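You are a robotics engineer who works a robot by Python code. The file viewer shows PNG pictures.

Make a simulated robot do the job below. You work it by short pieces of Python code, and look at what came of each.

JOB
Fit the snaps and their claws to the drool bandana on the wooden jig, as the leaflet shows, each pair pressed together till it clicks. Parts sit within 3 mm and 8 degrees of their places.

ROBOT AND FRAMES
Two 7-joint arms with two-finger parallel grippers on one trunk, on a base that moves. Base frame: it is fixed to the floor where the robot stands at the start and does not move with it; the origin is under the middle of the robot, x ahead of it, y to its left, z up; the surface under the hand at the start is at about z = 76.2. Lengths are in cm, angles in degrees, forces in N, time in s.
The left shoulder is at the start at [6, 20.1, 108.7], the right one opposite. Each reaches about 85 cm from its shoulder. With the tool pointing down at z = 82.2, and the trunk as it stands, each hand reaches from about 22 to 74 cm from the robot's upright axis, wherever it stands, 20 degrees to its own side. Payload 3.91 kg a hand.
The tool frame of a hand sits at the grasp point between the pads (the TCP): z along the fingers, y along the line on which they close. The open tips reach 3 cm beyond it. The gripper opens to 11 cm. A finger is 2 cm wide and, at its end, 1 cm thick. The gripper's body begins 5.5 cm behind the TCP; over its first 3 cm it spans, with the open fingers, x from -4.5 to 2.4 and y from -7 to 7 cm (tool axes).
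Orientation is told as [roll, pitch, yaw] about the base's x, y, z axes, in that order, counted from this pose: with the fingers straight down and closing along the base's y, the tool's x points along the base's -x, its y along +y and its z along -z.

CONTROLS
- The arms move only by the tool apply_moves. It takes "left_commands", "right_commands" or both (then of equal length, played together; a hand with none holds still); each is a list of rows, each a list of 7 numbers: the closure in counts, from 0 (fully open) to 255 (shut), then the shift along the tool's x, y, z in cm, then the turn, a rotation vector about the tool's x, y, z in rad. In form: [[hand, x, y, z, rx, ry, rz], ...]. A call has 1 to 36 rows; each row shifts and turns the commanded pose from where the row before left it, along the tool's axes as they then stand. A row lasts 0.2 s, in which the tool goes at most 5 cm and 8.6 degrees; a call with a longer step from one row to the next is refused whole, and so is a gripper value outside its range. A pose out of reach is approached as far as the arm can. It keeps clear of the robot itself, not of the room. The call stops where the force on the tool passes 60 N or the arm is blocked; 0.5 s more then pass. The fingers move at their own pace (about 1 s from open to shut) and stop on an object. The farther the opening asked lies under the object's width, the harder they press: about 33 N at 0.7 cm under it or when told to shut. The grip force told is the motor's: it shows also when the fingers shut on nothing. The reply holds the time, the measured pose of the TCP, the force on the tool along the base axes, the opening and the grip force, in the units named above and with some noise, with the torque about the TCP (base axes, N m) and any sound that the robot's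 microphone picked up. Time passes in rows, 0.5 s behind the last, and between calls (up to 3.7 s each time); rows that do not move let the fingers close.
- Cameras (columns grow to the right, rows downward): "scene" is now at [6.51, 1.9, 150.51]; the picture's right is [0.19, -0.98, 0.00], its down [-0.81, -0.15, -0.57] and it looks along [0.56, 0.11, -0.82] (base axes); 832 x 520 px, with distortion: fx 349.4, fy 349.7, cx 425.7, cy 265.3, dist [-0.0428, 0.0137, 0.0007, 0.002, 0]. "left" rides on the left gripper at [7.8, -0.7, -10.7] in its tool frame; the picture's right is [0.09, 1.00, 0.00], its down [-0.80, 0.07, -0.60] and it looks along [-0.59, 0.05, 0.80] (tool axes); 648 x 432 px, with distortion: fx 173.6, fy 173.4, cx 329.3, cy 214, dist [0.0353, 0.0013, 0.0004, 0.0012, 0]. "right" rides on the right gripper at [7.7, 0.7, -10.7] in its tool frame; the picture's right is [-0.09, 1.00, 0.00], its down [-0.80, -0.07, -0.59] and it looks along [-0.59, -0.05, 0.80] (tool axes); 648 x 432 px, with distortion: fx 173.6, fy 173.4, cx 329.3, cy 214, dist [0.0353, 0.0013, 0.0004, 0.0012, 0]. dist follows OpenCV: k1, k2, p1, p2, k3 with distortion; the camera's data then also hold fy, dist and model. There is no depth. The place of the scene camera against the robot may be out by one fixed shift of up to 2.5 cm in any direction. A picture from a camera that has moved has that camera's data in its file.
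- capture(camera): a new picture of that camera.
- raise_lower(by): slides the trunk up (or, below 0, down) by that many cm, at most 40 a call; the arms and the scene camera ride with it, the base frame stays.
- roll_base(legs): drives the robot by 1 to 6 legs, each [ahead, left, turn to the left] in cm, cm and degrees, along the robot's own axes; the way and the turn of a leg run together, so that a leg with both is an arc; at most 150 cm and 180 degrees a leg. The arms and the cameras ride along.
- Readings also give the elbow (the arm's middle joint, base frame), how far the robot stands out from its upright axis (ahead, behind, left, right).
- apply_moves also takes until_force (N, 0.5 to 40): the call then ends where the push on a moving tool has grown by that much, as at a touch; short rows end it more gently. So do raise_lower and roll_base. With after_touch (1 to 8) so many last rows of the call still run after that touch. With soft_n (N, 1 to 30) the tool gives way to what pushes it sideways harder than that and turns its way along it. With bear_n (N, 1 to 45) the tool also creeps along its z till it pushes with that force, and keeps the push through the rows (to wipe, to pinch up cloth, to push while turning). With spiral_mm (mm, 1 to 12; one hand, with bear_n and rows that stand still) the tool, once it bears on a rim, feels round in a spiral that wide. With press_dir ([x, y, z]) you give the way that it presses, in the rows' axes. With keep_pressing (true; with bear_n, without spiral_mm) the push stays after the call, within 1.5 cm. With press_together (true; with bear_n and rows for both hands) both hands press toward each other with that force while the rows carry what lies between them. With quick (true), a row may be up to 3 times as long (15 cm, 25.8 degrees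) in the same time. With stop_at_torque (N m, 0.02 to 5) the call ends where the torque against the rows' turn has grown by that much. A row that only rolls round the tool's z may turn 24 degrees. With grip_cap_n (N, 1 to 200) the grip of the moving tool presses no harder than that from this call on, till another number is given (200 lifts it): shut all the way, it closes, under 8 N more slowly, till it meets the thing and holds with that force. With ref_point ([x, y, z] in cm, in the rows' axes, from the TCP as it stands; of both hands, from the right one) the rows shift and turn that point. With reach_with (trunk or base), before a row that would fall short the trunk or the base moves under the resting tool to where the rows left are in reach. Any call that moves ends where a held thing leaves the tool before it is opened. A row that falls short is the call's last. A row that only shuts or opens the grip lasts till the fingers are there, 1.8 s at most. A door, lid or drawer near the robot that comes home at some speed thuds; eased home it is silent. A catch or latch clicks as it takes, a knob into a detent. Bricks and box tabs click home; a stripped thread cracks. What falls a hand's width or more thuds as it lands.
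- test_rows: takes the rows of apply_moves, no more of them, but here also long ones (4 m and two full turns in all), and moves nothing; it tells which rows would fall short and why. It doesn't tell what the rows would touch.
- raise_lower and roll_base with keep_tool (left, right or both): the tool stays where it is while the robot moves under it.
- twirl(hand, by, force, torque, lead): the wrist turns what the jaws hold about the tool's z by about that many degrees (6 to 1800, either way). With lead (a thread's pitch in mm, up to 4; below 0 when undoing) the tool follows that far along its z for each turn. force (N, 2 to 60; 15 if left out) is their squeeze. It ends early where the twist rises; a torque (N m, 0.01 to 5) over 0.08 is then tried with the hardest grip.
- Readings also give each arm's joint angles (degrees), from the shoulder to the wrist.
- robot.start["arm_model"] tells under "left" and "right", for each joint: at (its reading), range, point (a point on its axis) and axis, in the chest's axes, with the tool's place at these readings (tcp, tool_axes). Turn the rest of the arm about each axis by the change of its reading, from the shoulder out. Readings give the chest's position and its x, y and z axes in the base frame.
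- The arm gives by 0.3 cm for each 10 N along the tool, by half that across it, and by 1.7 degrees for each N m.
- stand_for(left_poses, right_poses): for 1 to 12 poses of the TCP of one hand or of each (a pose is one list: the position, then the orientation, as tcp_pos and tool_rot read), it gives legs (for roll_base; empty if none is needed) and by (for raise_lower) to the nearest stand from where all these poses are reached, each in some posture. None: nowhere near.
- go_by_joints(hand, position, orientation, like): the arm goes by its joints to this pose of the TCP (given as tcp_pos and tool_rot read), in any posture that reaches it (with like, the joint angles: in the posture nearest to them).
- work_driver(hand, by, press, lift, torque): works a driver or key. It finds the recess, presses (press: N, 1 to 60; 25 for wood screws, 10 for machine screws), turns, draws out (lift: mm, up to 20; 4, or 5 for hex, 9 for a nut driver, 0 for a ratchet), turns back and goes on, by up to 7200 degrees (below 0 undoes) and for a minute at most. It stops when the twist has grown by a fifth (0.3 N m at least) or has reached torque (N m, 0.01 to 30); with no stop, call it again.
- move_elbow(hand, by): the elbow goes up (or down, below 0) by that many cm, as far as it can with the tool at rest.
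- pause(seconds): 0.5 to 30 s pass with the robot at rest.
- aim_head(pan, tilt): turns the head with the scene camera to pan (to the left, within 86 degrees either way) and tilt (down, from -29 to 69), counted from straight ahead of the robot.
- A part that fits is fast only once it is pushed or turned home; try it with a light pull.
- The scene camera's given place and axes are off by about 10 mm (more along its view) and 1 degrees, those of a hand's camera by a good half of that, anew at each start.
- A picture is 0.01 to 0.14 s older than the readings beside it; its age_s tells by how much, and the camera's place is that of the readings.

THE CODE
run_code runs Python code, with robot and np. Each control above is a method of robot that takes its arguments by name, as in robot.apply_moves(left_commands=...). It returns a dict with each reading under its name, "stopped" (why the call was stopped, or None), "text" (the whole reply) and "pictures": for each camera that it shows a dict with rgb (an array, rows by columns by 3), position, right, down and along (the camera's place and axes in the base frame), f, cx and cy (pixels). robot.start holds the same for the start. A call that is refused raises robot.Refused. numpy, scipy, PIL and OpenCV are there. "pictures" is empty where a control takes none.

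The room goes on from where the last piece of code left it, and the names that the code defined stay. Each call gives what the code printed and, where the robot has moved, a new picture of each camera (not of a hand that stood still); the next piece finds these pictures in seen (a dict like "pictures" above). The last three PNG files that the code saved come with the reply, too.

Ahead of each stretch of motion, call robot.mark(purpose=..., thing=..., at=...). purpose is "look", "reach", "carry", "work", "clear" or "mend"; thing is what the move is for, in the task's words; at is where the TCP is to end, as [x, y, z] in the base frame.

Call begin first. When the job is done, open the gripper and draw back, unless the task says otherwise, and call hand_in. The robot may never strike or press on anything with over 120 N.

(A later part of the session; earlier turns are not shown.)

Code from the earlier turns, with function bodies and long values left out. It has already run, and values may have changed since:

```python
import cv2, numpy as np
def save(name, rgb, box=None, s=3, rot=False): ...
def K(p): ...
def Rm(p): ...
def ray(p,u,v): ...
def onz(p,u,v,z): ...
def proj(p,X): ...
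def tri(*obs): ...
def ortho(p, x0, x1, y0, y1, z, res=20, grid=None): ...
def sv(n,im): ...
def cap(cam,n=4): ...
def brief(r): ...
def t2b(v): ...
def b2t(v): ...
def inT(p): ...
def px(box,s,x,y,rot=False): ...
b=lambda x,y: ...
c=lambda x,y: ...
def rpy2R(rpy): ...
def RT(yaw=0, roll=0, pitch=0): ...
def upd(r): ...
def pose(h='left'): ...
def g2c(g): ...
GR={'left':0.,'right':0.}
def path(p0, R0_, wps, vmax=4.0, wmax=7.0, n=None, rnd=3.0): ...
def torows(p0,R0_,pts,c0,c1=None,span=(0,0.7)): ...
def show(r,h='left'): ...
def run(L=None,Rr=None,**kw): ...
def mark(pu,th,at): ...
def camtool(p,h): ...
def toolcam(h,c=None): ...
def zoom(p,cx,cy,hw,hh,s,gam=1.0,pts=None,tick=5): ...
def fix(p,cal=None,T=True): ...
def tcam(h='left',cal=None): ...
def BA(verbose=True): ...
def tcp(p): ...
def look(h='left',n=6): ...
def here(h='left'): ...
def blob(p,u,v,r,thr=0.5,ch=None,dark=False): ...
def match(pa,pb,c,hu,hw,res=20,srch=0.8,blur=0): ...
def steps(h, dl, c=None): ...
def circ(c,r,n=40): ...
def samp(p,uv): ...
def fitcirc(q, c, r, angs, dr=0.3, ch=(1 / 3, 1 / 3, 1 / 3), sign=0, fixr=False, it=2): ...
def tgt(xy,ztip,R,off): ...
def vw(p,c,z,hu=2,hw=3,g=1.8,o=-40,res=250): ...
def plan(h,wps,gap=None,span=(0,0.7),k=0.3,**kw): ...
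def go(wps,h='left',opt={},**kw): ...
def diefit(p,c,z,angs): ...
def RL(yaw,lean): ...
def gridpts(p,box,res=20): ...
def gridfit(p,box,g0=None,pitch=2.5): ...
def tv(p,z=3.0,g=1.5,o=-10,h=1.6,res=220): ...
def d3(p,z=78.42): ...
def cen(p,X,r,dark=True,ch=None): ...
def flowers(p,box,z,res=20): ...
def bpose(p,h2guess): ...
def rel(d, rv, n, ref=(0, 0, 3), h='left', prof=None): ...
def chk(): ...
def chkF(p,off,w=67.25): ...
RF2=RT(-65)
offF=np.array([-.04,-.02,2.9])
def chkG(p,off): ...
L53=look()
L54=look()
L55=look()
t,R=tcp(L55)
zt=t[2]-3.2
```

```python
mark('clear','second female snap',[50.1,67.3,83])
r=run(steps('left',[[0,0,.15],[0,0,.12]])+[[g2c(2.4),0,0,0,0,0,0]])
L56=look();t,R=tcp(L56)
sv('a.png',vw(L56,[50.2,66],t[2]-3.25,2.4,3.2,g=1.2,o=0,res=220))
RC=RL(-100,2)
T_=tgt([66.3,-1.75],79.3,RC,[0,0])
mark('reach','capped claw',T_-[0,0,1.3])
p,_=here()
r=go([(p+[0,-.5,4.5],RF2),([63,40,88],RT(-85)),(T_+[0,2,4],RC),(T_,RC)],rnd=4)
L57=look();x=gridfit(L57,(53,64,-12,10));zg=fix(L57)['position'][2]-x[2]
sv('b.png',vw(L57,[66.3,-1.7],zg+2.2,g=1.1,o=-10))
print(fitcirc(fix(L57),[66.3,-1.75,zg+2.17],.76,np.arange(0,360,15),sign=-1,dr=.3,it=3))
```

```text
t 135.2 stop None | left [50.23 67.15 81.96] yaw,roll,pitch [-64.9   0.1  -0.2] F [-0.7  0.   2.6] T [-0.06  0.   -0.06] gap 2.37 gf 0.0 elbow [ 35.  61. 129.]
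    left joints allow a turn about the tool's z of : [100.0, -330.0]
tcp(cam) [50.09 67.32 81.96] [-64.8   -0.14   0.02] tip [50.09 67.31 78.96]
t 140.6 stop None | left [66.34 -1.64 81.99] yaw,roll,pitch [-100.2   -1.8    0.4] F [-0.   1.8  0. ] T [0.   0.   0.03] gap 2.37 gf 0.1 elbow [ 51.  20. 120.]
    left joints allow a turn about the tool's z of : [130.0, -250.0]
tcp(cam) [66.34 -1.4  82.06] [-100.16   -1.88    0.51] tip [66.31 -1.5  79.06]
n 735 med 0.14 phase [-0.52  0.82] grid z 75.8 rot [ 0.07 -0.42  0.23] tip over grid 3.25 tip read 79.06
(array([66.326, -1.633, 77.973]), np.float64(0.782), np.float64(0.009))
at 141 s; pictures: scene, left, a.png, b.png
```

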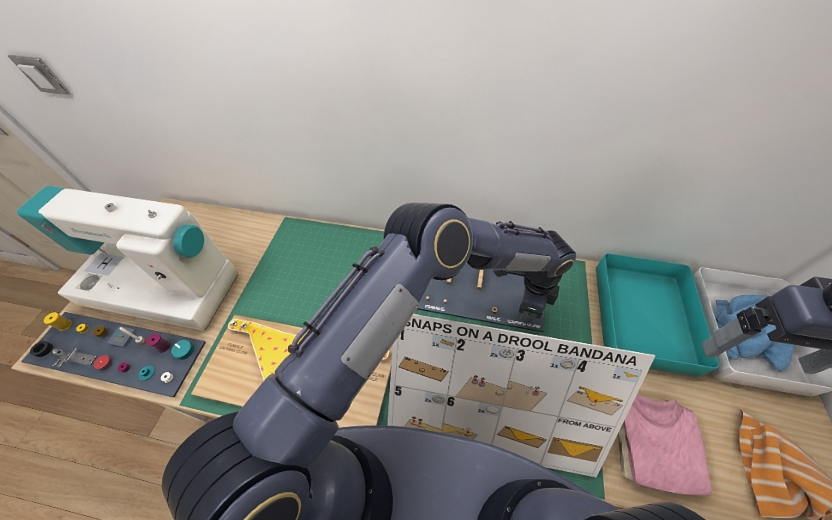

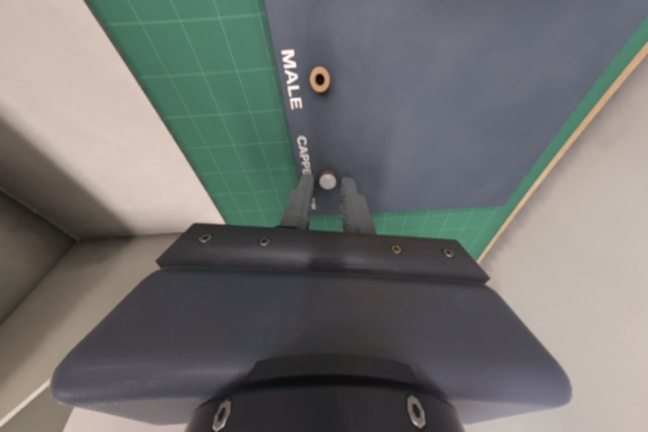

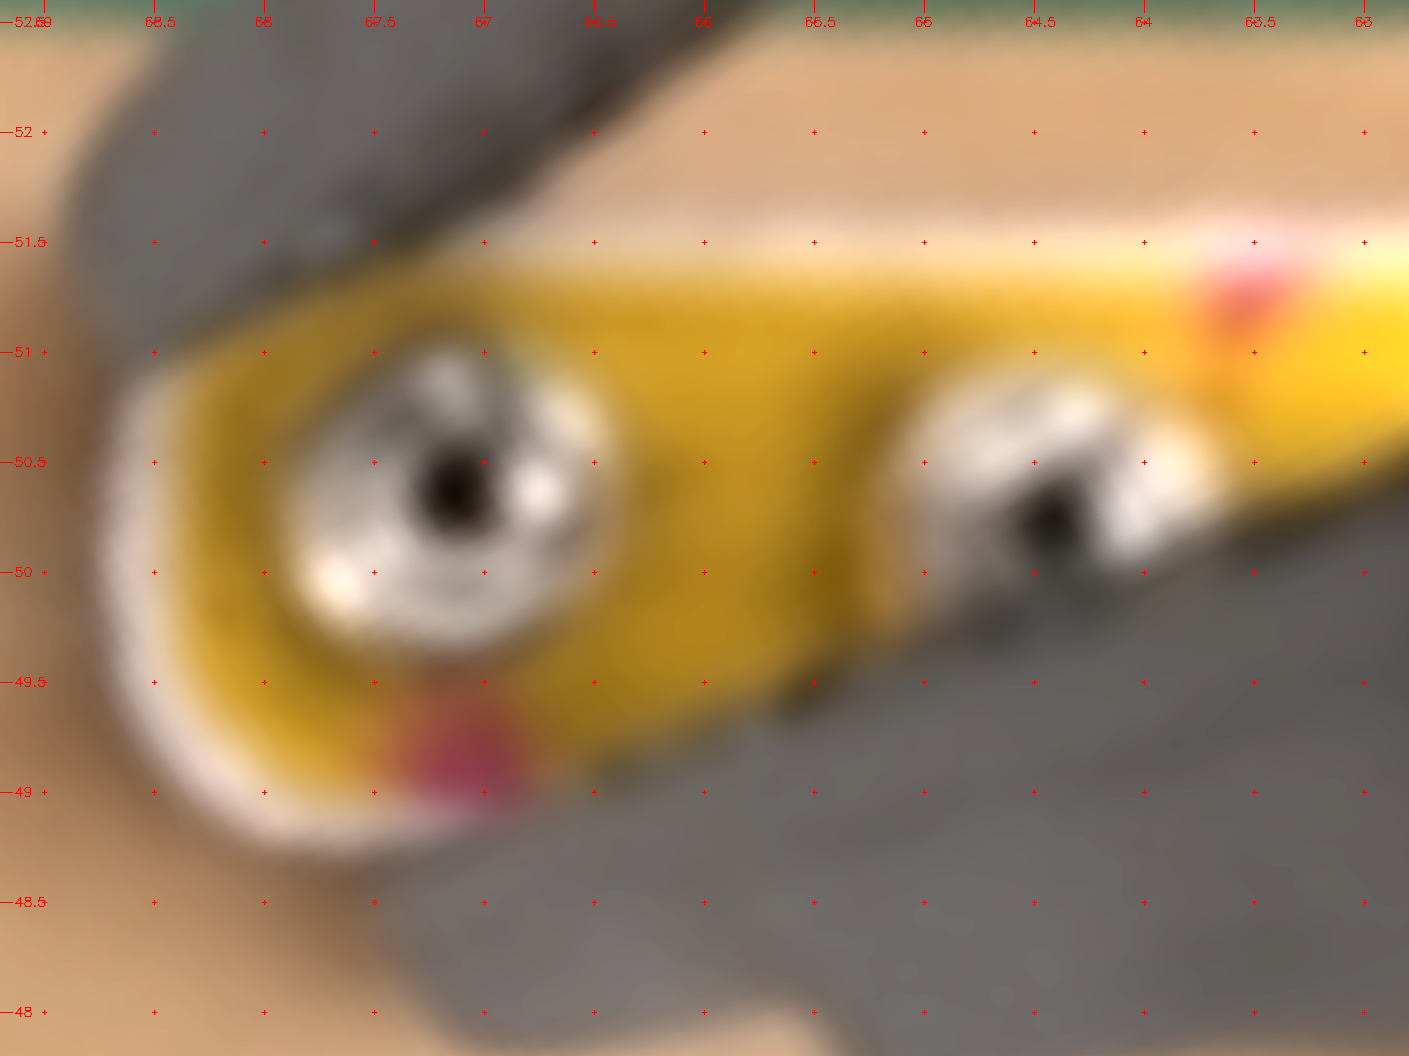

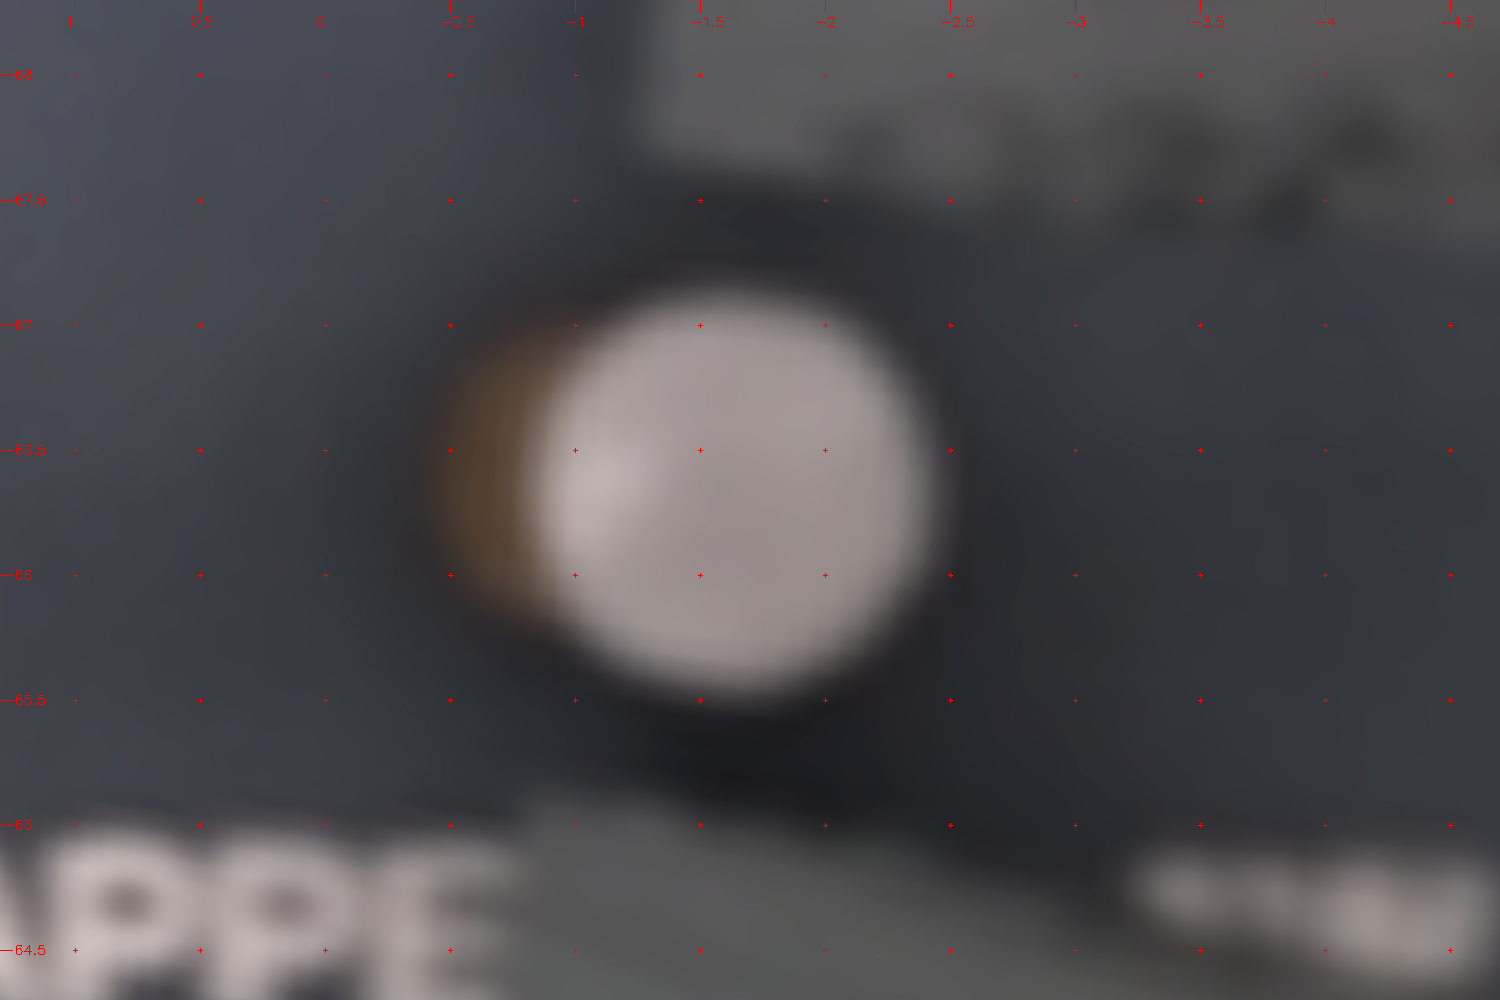

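```python
import inspect
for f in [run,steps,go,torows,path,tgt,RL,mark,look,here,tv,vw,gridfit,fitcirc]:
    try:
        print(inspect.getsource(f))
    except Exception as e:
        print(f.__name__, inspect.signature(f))
```

```text
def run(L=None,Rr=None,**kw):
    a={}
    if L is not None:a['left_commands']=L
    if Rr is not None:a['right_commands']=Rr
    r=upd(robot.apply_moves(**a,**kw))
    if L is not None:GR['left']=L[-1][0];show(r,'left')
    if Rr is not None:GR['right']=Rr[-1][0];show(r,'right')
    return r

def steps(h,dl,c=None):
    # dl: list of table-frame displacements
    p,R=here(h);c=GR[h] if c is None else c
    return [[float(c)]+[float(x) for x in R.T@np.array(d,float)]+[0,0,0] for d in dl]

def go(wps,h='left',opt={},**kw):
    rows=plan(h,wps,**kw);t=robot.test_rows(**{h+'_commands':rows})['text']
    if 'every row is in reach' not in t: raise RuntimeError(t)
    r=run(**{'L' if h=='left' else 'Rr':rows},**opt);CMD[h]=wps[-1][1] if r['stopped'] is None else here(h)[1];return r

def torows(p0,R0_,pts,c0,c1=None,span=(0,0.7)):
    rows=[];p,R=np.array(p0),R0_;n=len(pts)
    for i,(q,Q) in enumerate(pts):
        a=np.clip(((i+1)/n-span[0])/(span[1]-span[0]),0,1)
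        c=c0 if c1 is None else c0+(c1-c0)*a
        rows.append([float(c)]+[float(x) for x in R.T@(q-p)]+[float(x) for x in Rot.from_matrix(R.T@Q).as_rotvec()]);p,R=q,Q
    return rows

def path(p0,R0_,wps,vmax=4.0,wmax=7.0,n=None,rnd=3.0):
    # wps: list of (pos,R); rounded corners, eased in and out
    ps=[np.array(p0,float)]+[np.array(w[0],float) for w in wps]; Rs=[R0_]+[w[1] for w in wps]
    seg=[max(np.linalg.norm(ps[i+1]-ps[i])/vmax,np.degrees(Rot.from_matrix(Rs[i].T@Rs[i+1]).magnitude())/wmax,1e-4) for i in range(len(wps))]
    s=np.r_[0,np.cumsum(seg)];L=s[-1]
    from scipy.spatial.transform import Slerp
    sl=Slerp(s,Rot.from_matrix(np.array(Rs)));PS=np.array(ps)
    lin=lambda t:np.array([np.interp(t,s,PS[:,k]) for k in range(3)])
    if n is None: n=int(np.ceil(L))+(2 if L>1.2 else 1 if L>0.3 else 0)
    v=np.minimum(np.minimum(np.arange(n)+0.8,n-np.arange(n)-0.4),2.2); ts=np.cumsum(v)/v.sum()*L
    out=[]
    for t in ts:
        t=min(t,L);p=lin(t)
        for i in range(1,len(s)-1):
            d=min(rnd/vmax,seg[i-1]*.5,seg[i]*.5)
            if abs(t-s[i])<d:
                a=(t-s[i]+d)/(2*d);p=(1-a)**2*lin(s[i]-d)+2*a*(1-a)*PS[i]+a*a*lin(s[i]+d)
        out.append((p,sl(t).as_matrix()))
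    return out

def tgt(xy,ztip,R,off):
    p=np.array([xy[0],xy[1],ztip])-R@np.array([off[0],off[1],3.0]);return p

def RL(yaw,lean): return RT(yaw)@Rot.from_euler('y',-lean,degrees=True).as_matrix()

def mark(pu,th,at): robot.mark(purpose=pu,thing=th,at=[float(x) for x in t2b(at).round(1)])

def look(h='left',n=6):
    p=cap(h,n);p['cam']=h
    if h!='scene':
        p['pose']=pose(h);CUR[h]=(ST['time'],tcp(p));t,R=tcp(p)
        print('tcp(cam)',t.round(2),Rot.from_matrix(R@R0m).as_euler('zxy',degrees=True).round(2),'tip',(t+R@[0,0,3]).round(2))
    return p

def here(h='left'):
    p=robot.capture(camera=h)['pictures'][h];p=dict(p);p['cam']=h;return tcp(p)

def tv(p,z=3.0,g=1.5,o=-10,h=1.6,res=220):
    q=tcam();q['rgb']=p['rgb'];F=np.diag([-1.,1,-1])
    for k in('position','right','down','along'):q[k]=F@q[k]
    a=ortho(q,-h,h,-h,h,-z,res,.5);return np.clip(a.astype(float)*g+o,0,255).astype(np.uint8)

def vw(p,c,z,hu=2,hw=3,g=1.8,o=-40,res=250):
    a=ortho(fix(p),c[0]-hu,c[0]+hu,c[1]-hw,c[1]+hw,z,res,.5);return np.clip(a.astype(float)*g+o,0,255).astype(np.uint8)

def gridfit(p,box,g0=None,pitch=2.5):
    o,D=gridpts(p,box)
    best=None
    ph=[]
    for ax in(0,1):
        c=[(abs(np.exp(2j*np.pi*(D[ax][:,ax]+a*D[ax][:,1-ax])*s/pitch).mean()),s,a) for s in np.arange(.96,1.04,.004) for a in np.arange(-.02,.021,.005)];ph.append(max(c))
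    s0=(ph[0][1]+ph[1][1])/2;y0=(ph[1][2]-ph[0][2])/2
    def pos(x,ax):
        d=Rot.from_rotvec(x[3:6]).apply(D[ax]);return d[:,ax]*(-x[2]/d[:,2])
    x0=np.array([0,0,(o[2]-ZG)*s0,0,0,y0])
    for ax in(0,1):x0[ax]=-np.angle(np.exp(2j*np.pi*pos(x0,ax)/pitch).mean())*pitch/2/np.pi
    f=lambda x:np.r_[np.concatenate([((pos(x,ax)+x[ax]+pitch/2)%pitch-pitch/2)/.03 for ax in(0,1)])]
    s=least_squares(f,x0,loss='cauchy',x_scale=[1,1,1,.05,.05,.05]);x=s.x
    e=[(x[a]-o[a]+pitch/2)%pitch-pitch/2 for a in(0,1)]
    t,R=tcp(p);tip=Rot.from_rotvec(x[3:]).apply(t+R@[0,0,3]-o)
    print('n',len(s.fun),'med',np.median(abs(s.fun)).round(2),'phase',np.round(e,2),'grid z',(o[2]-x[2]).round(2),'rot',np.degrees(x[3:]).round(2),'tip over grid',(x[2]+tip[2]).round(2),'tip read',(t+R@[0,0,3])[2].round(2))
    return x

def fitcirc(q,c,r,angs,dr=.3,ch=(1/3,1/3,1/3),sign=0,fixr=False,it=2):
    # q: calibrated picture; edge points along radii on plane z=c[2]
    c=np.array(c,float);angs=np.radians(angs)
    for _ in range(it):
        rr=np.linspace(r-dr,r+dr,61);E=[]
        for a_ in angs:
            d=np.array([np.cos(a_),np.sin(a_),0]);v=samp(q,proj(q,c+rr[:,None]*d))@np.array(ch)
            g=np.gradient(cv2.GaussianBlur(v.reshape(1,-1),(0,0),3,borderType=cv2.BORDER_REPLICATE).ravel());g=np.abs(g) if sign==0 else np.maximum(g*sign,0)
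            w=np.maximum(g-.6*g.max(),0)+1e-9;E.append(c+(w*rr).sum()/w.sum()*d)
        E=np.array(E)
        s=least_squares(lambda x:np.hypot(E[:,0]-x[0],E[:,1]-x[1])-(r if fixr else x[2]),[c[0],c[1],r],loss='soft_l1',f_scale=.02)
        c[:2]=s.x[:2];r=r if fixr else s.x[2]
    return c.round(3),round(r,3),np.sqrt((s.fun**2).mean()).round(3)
at 141 s; pictures: none, as the robot has not moved
```

```python
p=look('left',8); x=gridfit(p,(53,64,-12,10)); zg=fix(p)['position'][2]-x[2]
sv('a',cv2.resize(p['rgb'].astype(np.uint8),None,fx=2,fy=2,interpolation=cv2.INTER_CUBIC))
sv('b',vw(p,(66.33,-1.63),zg+2.2,2,3,1.3,-20,200))
s=look('scene',4); sv('c',cv2.resize(s['rgb'].astype(np.uint8),None,fx=2,fy=2,interpolation=cv2.INTER_CUBIC))
print(GR, zg)
```

```text
tcp(cam) [66.34 -1.4  82.06] [-100.16   -1.88    0.51] tip [66.31 -1.5  79.06]
n 738 med 0.14 phase [-0.53  0.83] grid z 75.8 rot [ 0.05 -0.43  0.24] tip over grid 3.25 tip read 79.06
Traceback (most recent call last):
  File "code69", line 2, in <module>
    sv('a',cv2.resize(p['rgb'].astype(np.uint8),None,fx=2,fy=2,interpolation=cv2.INTER_CUBIC))
    ~~^^^^^^^^^^^^^^^^^^^^^^^^^^^^^^^^^^^^^^^^^^^^^^^^^^^^^^^^^^^^^^^^^^^^^^^^^^^^^^^^^^^^^^^^
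  File "code2", line 42, in sv
    def sv(n,im): Image.fromarray(np.ascontiguousarray(im)).save(n)
                  ~~~~~~~~~~~~~~~~~~~~~~~~~~~~~~~~~~~~~~~~~~~~~~^^^
ValueError: unknown file extension:
at 141 s; pictures: none, as the robot has not moved
```

```python
sv('a.png',cv2.resize(p['rgb'].astype(np.uint8),None,fx=2,fy=2,interpolation=cv2.INTER_CUBIC))
sv('b.png',vw(p,(66.33,-1.63),zg+2.2,2,3,1.3,-20,200))
s=look('scene',4); sv('c.png',cv2.resize(s['rgb'].astype(np.uint8),None,fx=2,fy=2,interpolation=cv2.INTER_CUBIC))
print(GR, zg)
```

```text
{'left': 199.36363636363637, 'right': 0} 75.80485321095838
at 141 s; pictures: a.png, b.png, c.png
```

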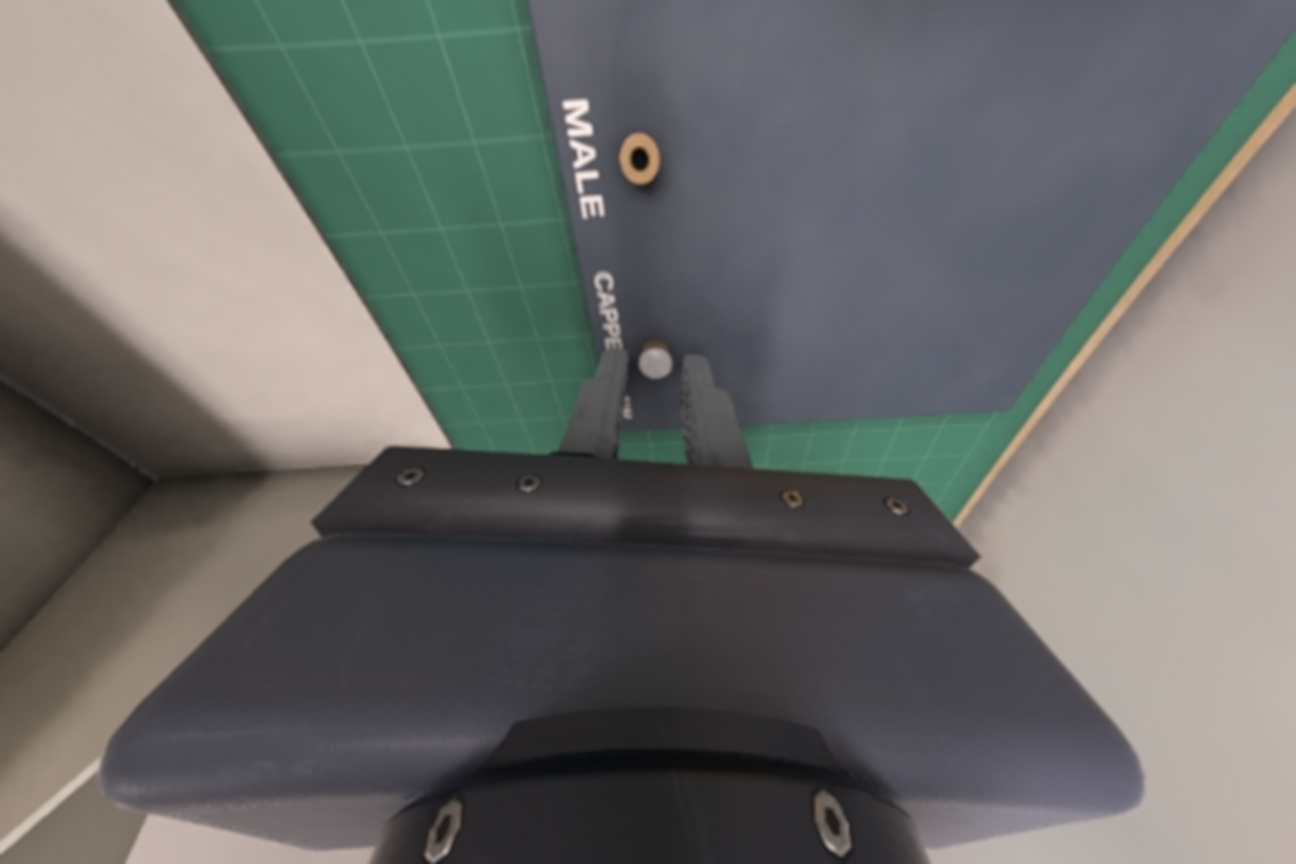

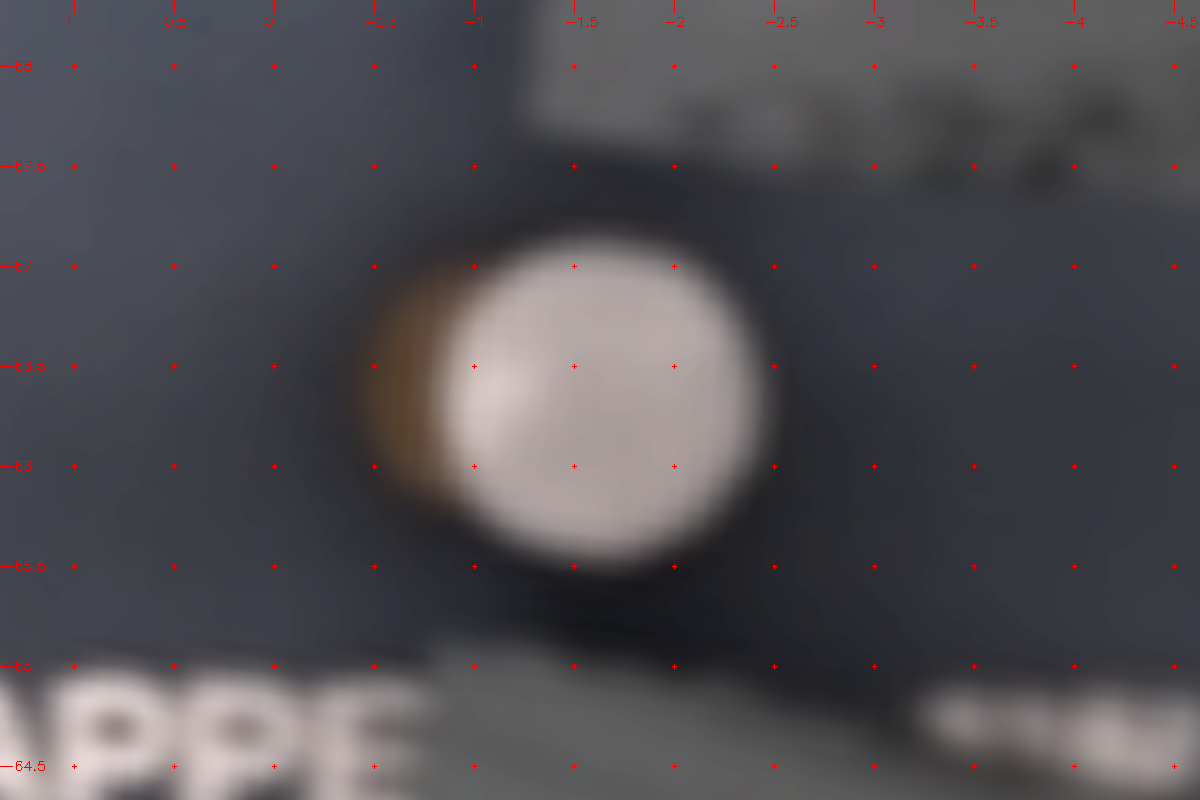

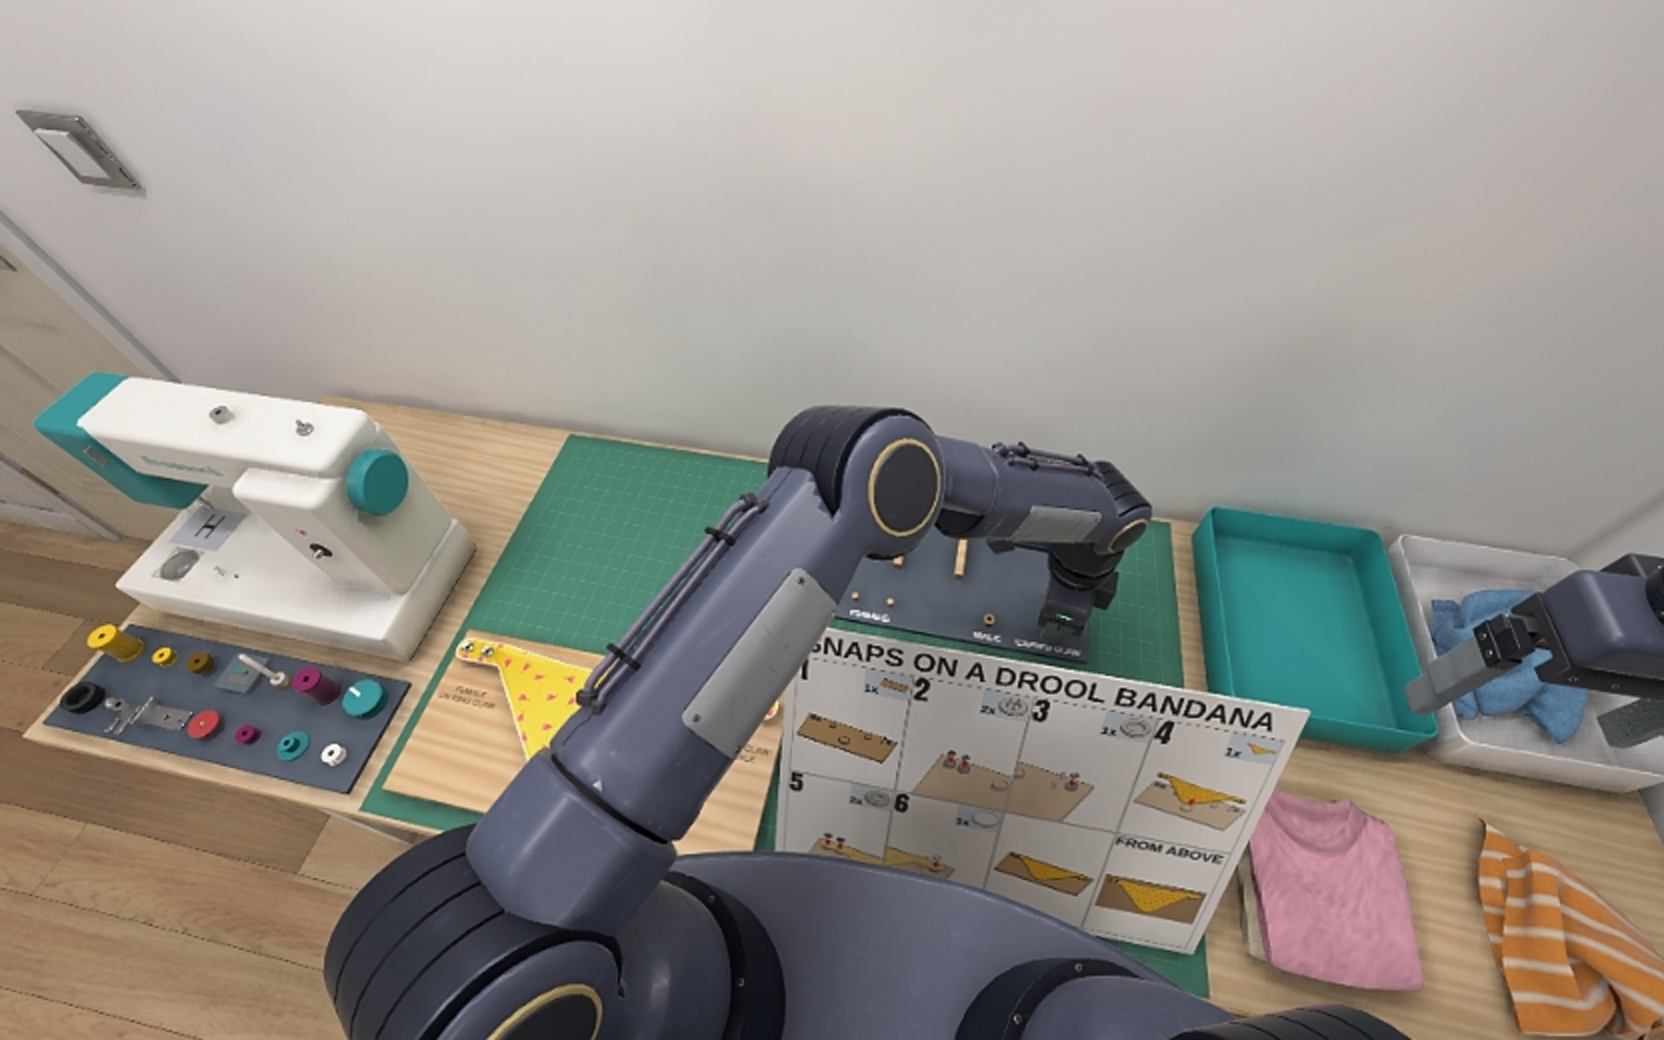

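```python
r=run(steps('left',[[.015,-.09,-.35],[.005,-.04,-.42],[0,0,-.25],[0,0,-.11]]),until_force=3)
p=look('left',8); x=gridfit(p,(53,64,-12,10)); zg=fix(p)['position'][2]-x[2]
L58=p
sv('a.png',zoom(p['rgb'],280,150,380,220) if 0 else cv2.resize(p['rgb'][150:220,280:380].astype(np.uint8),None,fx=12,fy=12,interpolation=cv2.INTER_CUBIC))
sv('b.png',tv(p,2.85))
```

```text
t 141.9 stop None | left [66.31 -1.59 80.94] yaw,roll,pitch [-100.2   -1.8    0.4] F [ 0.8 -0.3  0. ] T [ 0.07 -0.   -0.02] gap 2.37 gf 0.1 elbow [ 51.  20. 119.]
    left joints allow a turn about the tool's z of : [130.0, -250.0]
tcp(cam) [66.3  -1.62 80.79] [-100.22   -1.81    0.52] tip [66.27 -1.72 77.79]
n 670 med 0.22 phase [-0.37  1.02] grid z 75.66 rot [-0.08 -0.22  0.34] tip over grid 2.14 tip read 77.79
at 142 s; pictures: scene, left, a.png, b.png
```

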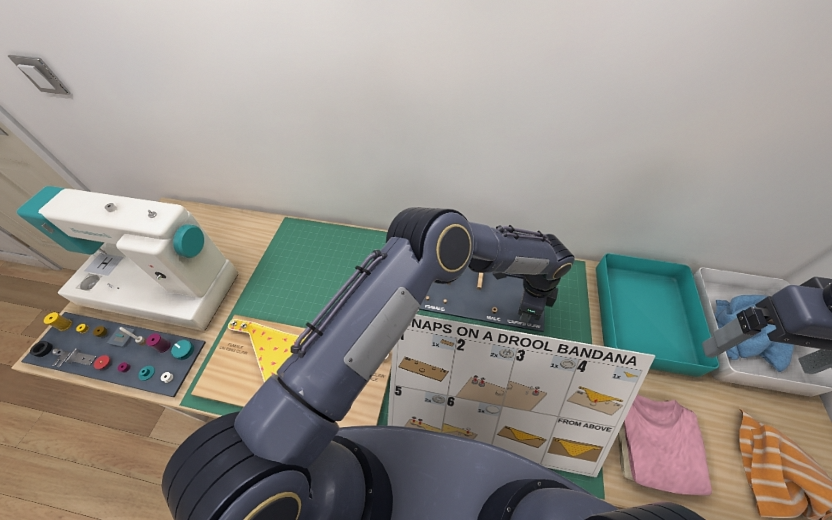

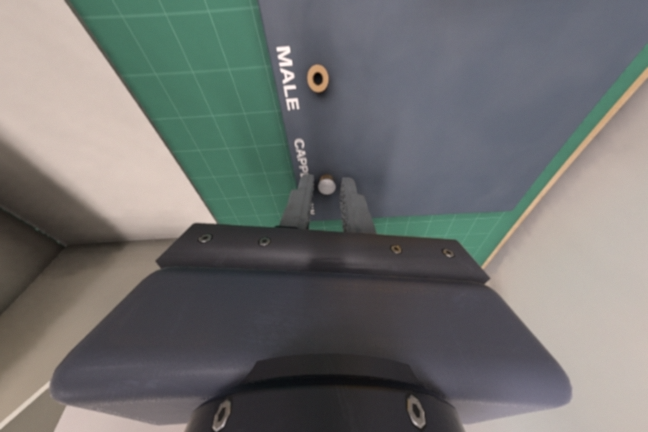

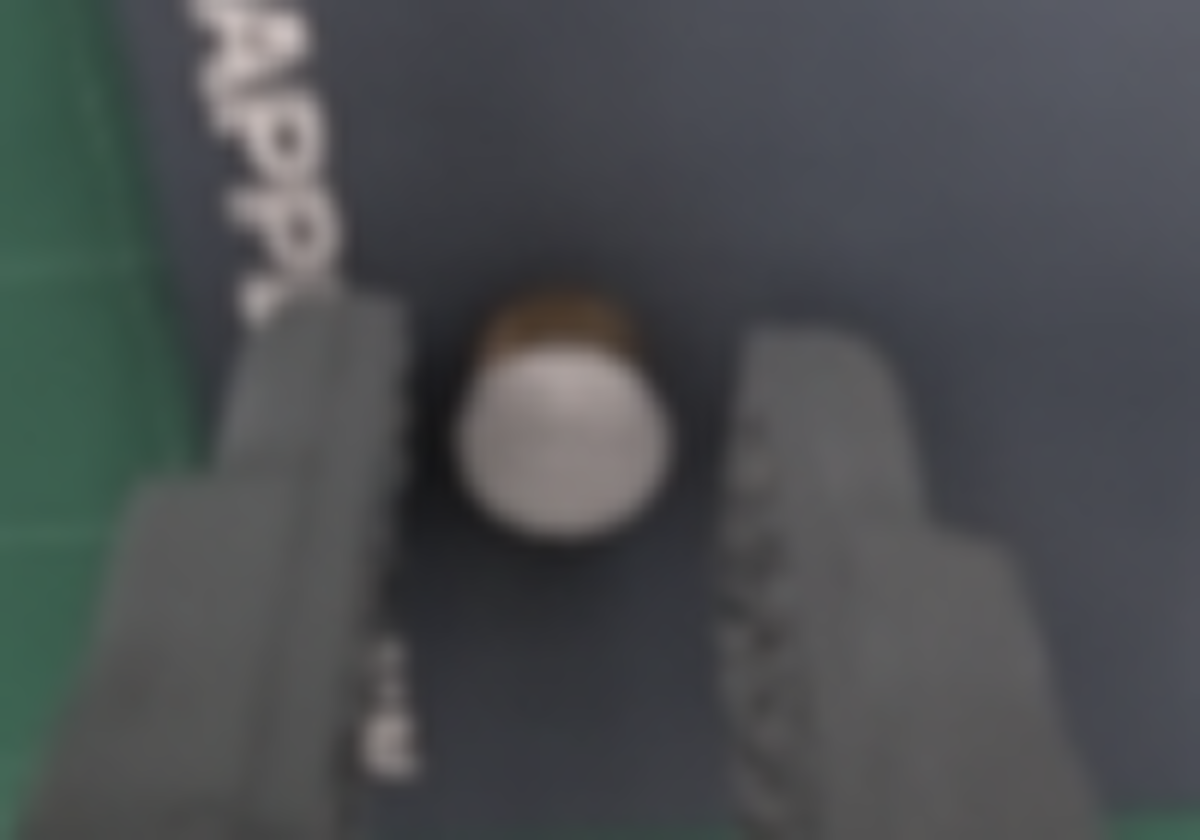

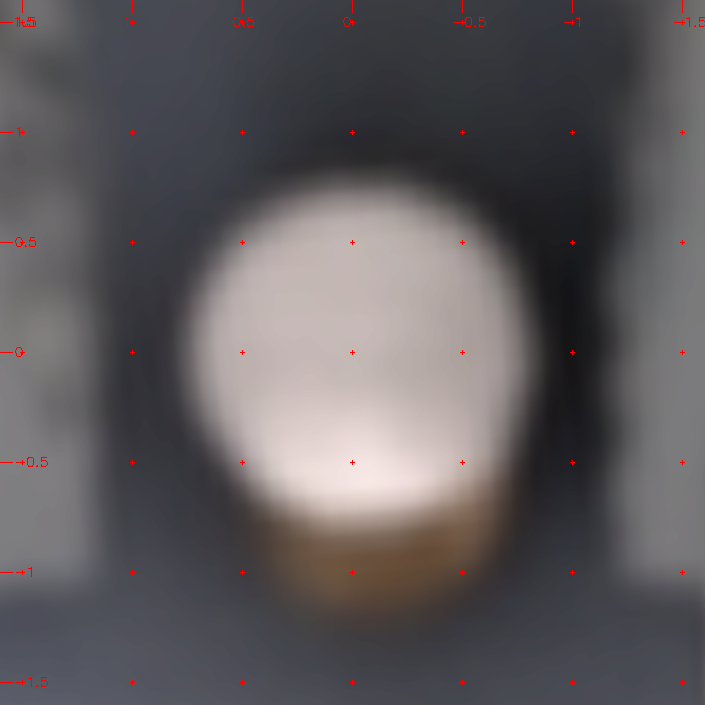

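```python
r=run([[255,0,0,0,0,0,0]],grip_cap_n=14)
p=look('left',8); x=gridfit(p,(53,64,-12,10)); L59=p
sv('a.png',cv2.resize(p['rgb'][150:220,280:380].astype(np.uint8),None,fx=12,fy=12,interpolation=cv2.INTER_CUBIC))
sv('b.png',tv(p,2.85))
```

```text
t 143.1 stop None | left [66.27 -1.62 80.96] yaw,roll,pitch [-100.1   -1.6    0.3] F [ 0.2 -0.6 -0.5] T [ 0.05  0.02 -0.02] gap 1.39 gf 12.7 elbow [ 51.  20. 119.]
    left_mean force : [-0.04, 0.26, -0.35]
    right_mean force : [0.18, 0.01, 0.1]
    left joints allow a turn about the tool's z of : [130.0, -250.0]
tcp(cam) [66.39 -1.64 80.96] [-100.11   -1.59    0.24] tip [66.38 -1.72 77.96]
n 710 med 0.17 phase [-0.5   1.01] grid z 75.89 rot [-0.04 -0.1   0.24] tip over grid 2.07 tip read 77.96
at 143 s; pictures: scene, left, a.png, b.png
```

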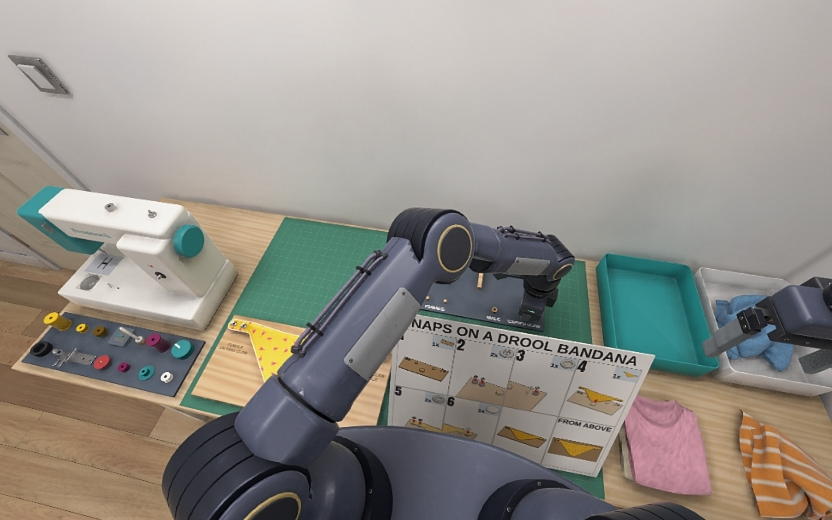

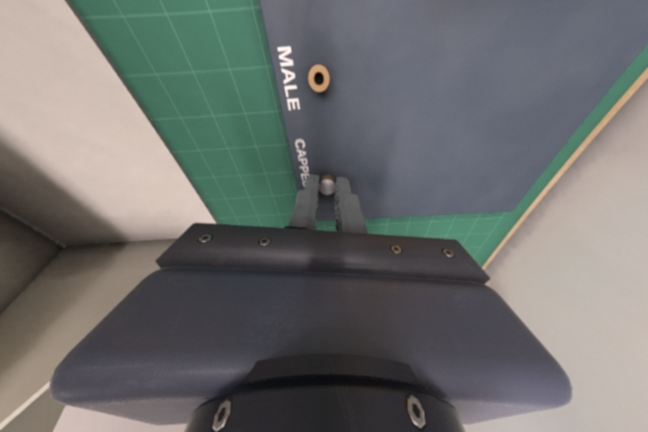

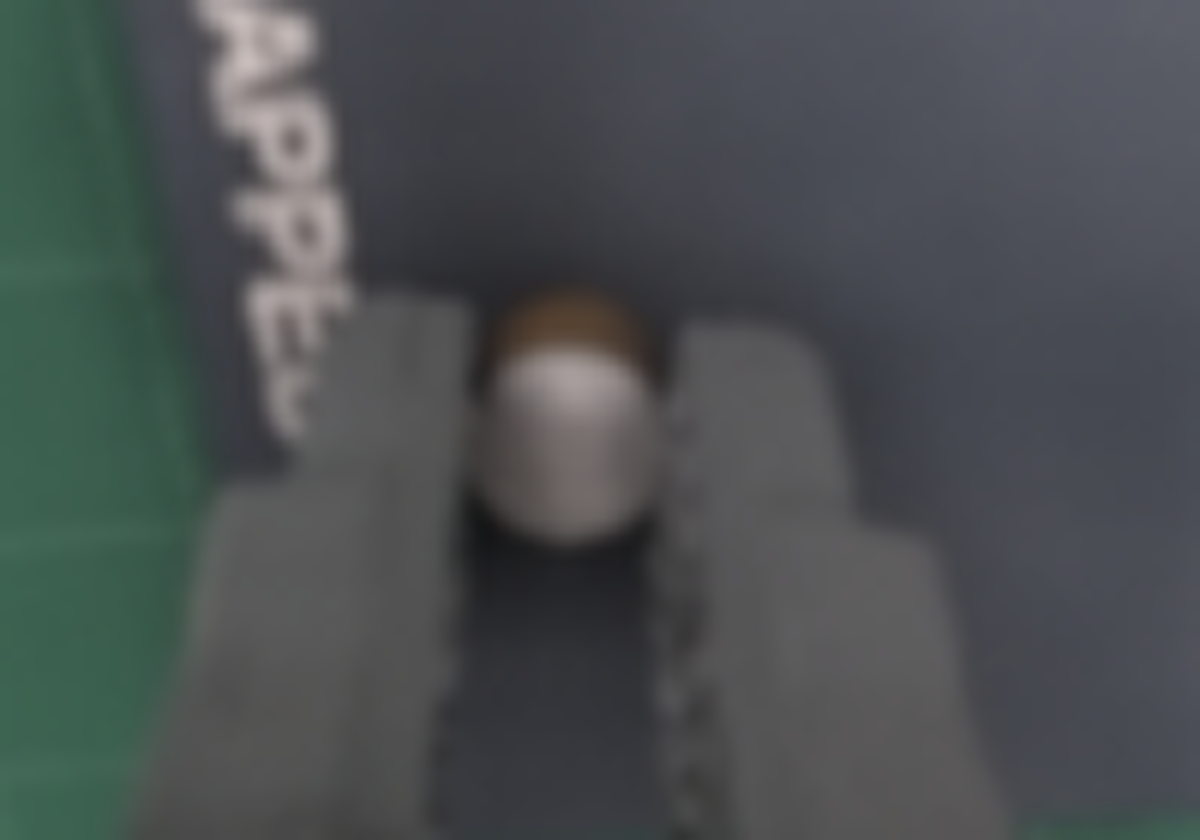

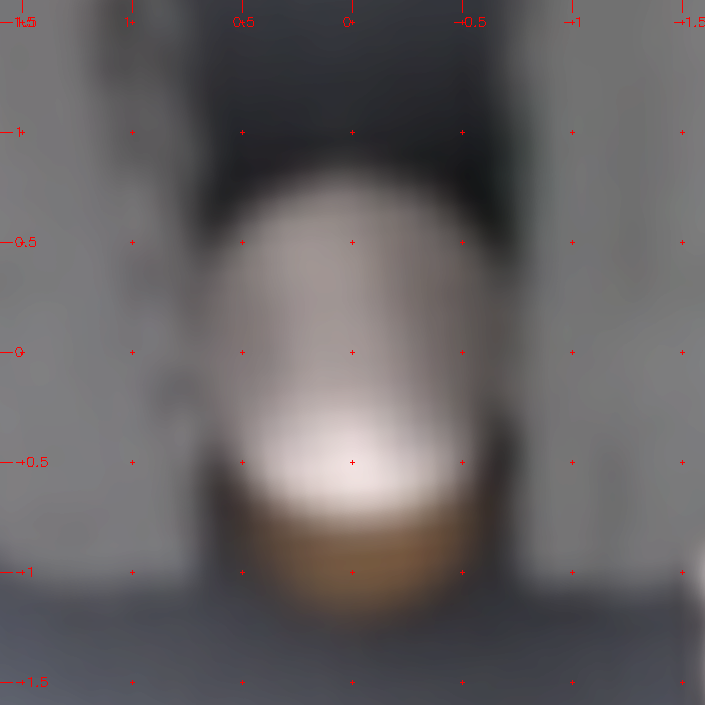

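```python
off=(-0.02,-0.02)
P=tgt([50.1,31.6],81.0,RC,off)
mark('carry','capped claw',tgt([50.05,30.65],78.9,RC,off))
p0,R=here('left')
rows0=steps('left',[[0,0,.25],[0,0,.6]])
p1=p0+np.array([0,0,.85])
wps=[(p0+np.array([0,0,4.5]),RC),(np.array([64,32,86.]),RC),(np.array([54,35,85.5]),RC),(P,RC)]
rows=rows0+torows(p1,RC,path(p1,RC,wps,vmax=3.2,rnd=5),255)
print(len(rows)); t=robot.test_rows(left_commands=rows)['text']; print(t)
if 'every row is in reach' in t:
    r=run(rows)
    p=look('left',8); x=gridfit(p,(53,64,26,42)); zg=fix(p)['position'][2]-x[2]; L60=p
    sv('a.png',cv2.resize(p['rgb'][140:230,270:390].astype(np.uint8),None,fx=10,fy=10,interpolation=cv2.INTER_CUBIC))
    sv('b.png',tv(p,2.85))
    sv('c.png',vw(p,(50.1,31),zg+2.81,2.5,3.5,1.2,-10,170))
```

```text
21
every row is in reach
t 148.4 stop None | left [50.15 31.71 83.9 ] yaw,roll,pitch [-100.1   -1.6    0.3] F [-0.7 -0.2  0.1] T [-0.01  0.04  0.01] gap 1.39 gf 12.0 elbow [ 47.  38. 135.]
    left joints allow a turn about the tool's z of : [150.0, -340.0]
tcp(cam) [50.13 31.71 83.89] [-100.11   -1.63    0.33] tip [50.11 31.63 80.89]
n 898 med 0.24 phase [-0.58  0.93] grid z 75.75 rot [-0.05  0.11  0.3 ] tip over grid 5.15 tip read 80.89
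Traceback (most recent call last):
  File "code73", line 14, in <module>
    sv('b.png',tv(p,2.85))
               ~~^^^^^^^^
  File "code36", line 5, in tv
    q=tcam();q['rgb']=p['rgb'];F=np.diag([-1.,1,-1])
  File "code10", line 13, in tcam
    q=toolcam(h);q['cam']=h;return fix(q,cal,False)
  File "code9", line 13, in toolcam
    c=c or NOM[h];q=dict(P[h]);q['position']=c[0];q['right'],q['down'],q['along']=c[1].T;return q
                         ~^^^
IndexError: only integers, slices (`:`), ellipsis (`...`), numpy.newaxis (`None`) and integer or boolean arrays are valid indices
at 148 s; pictures: scene, left, a.png
```

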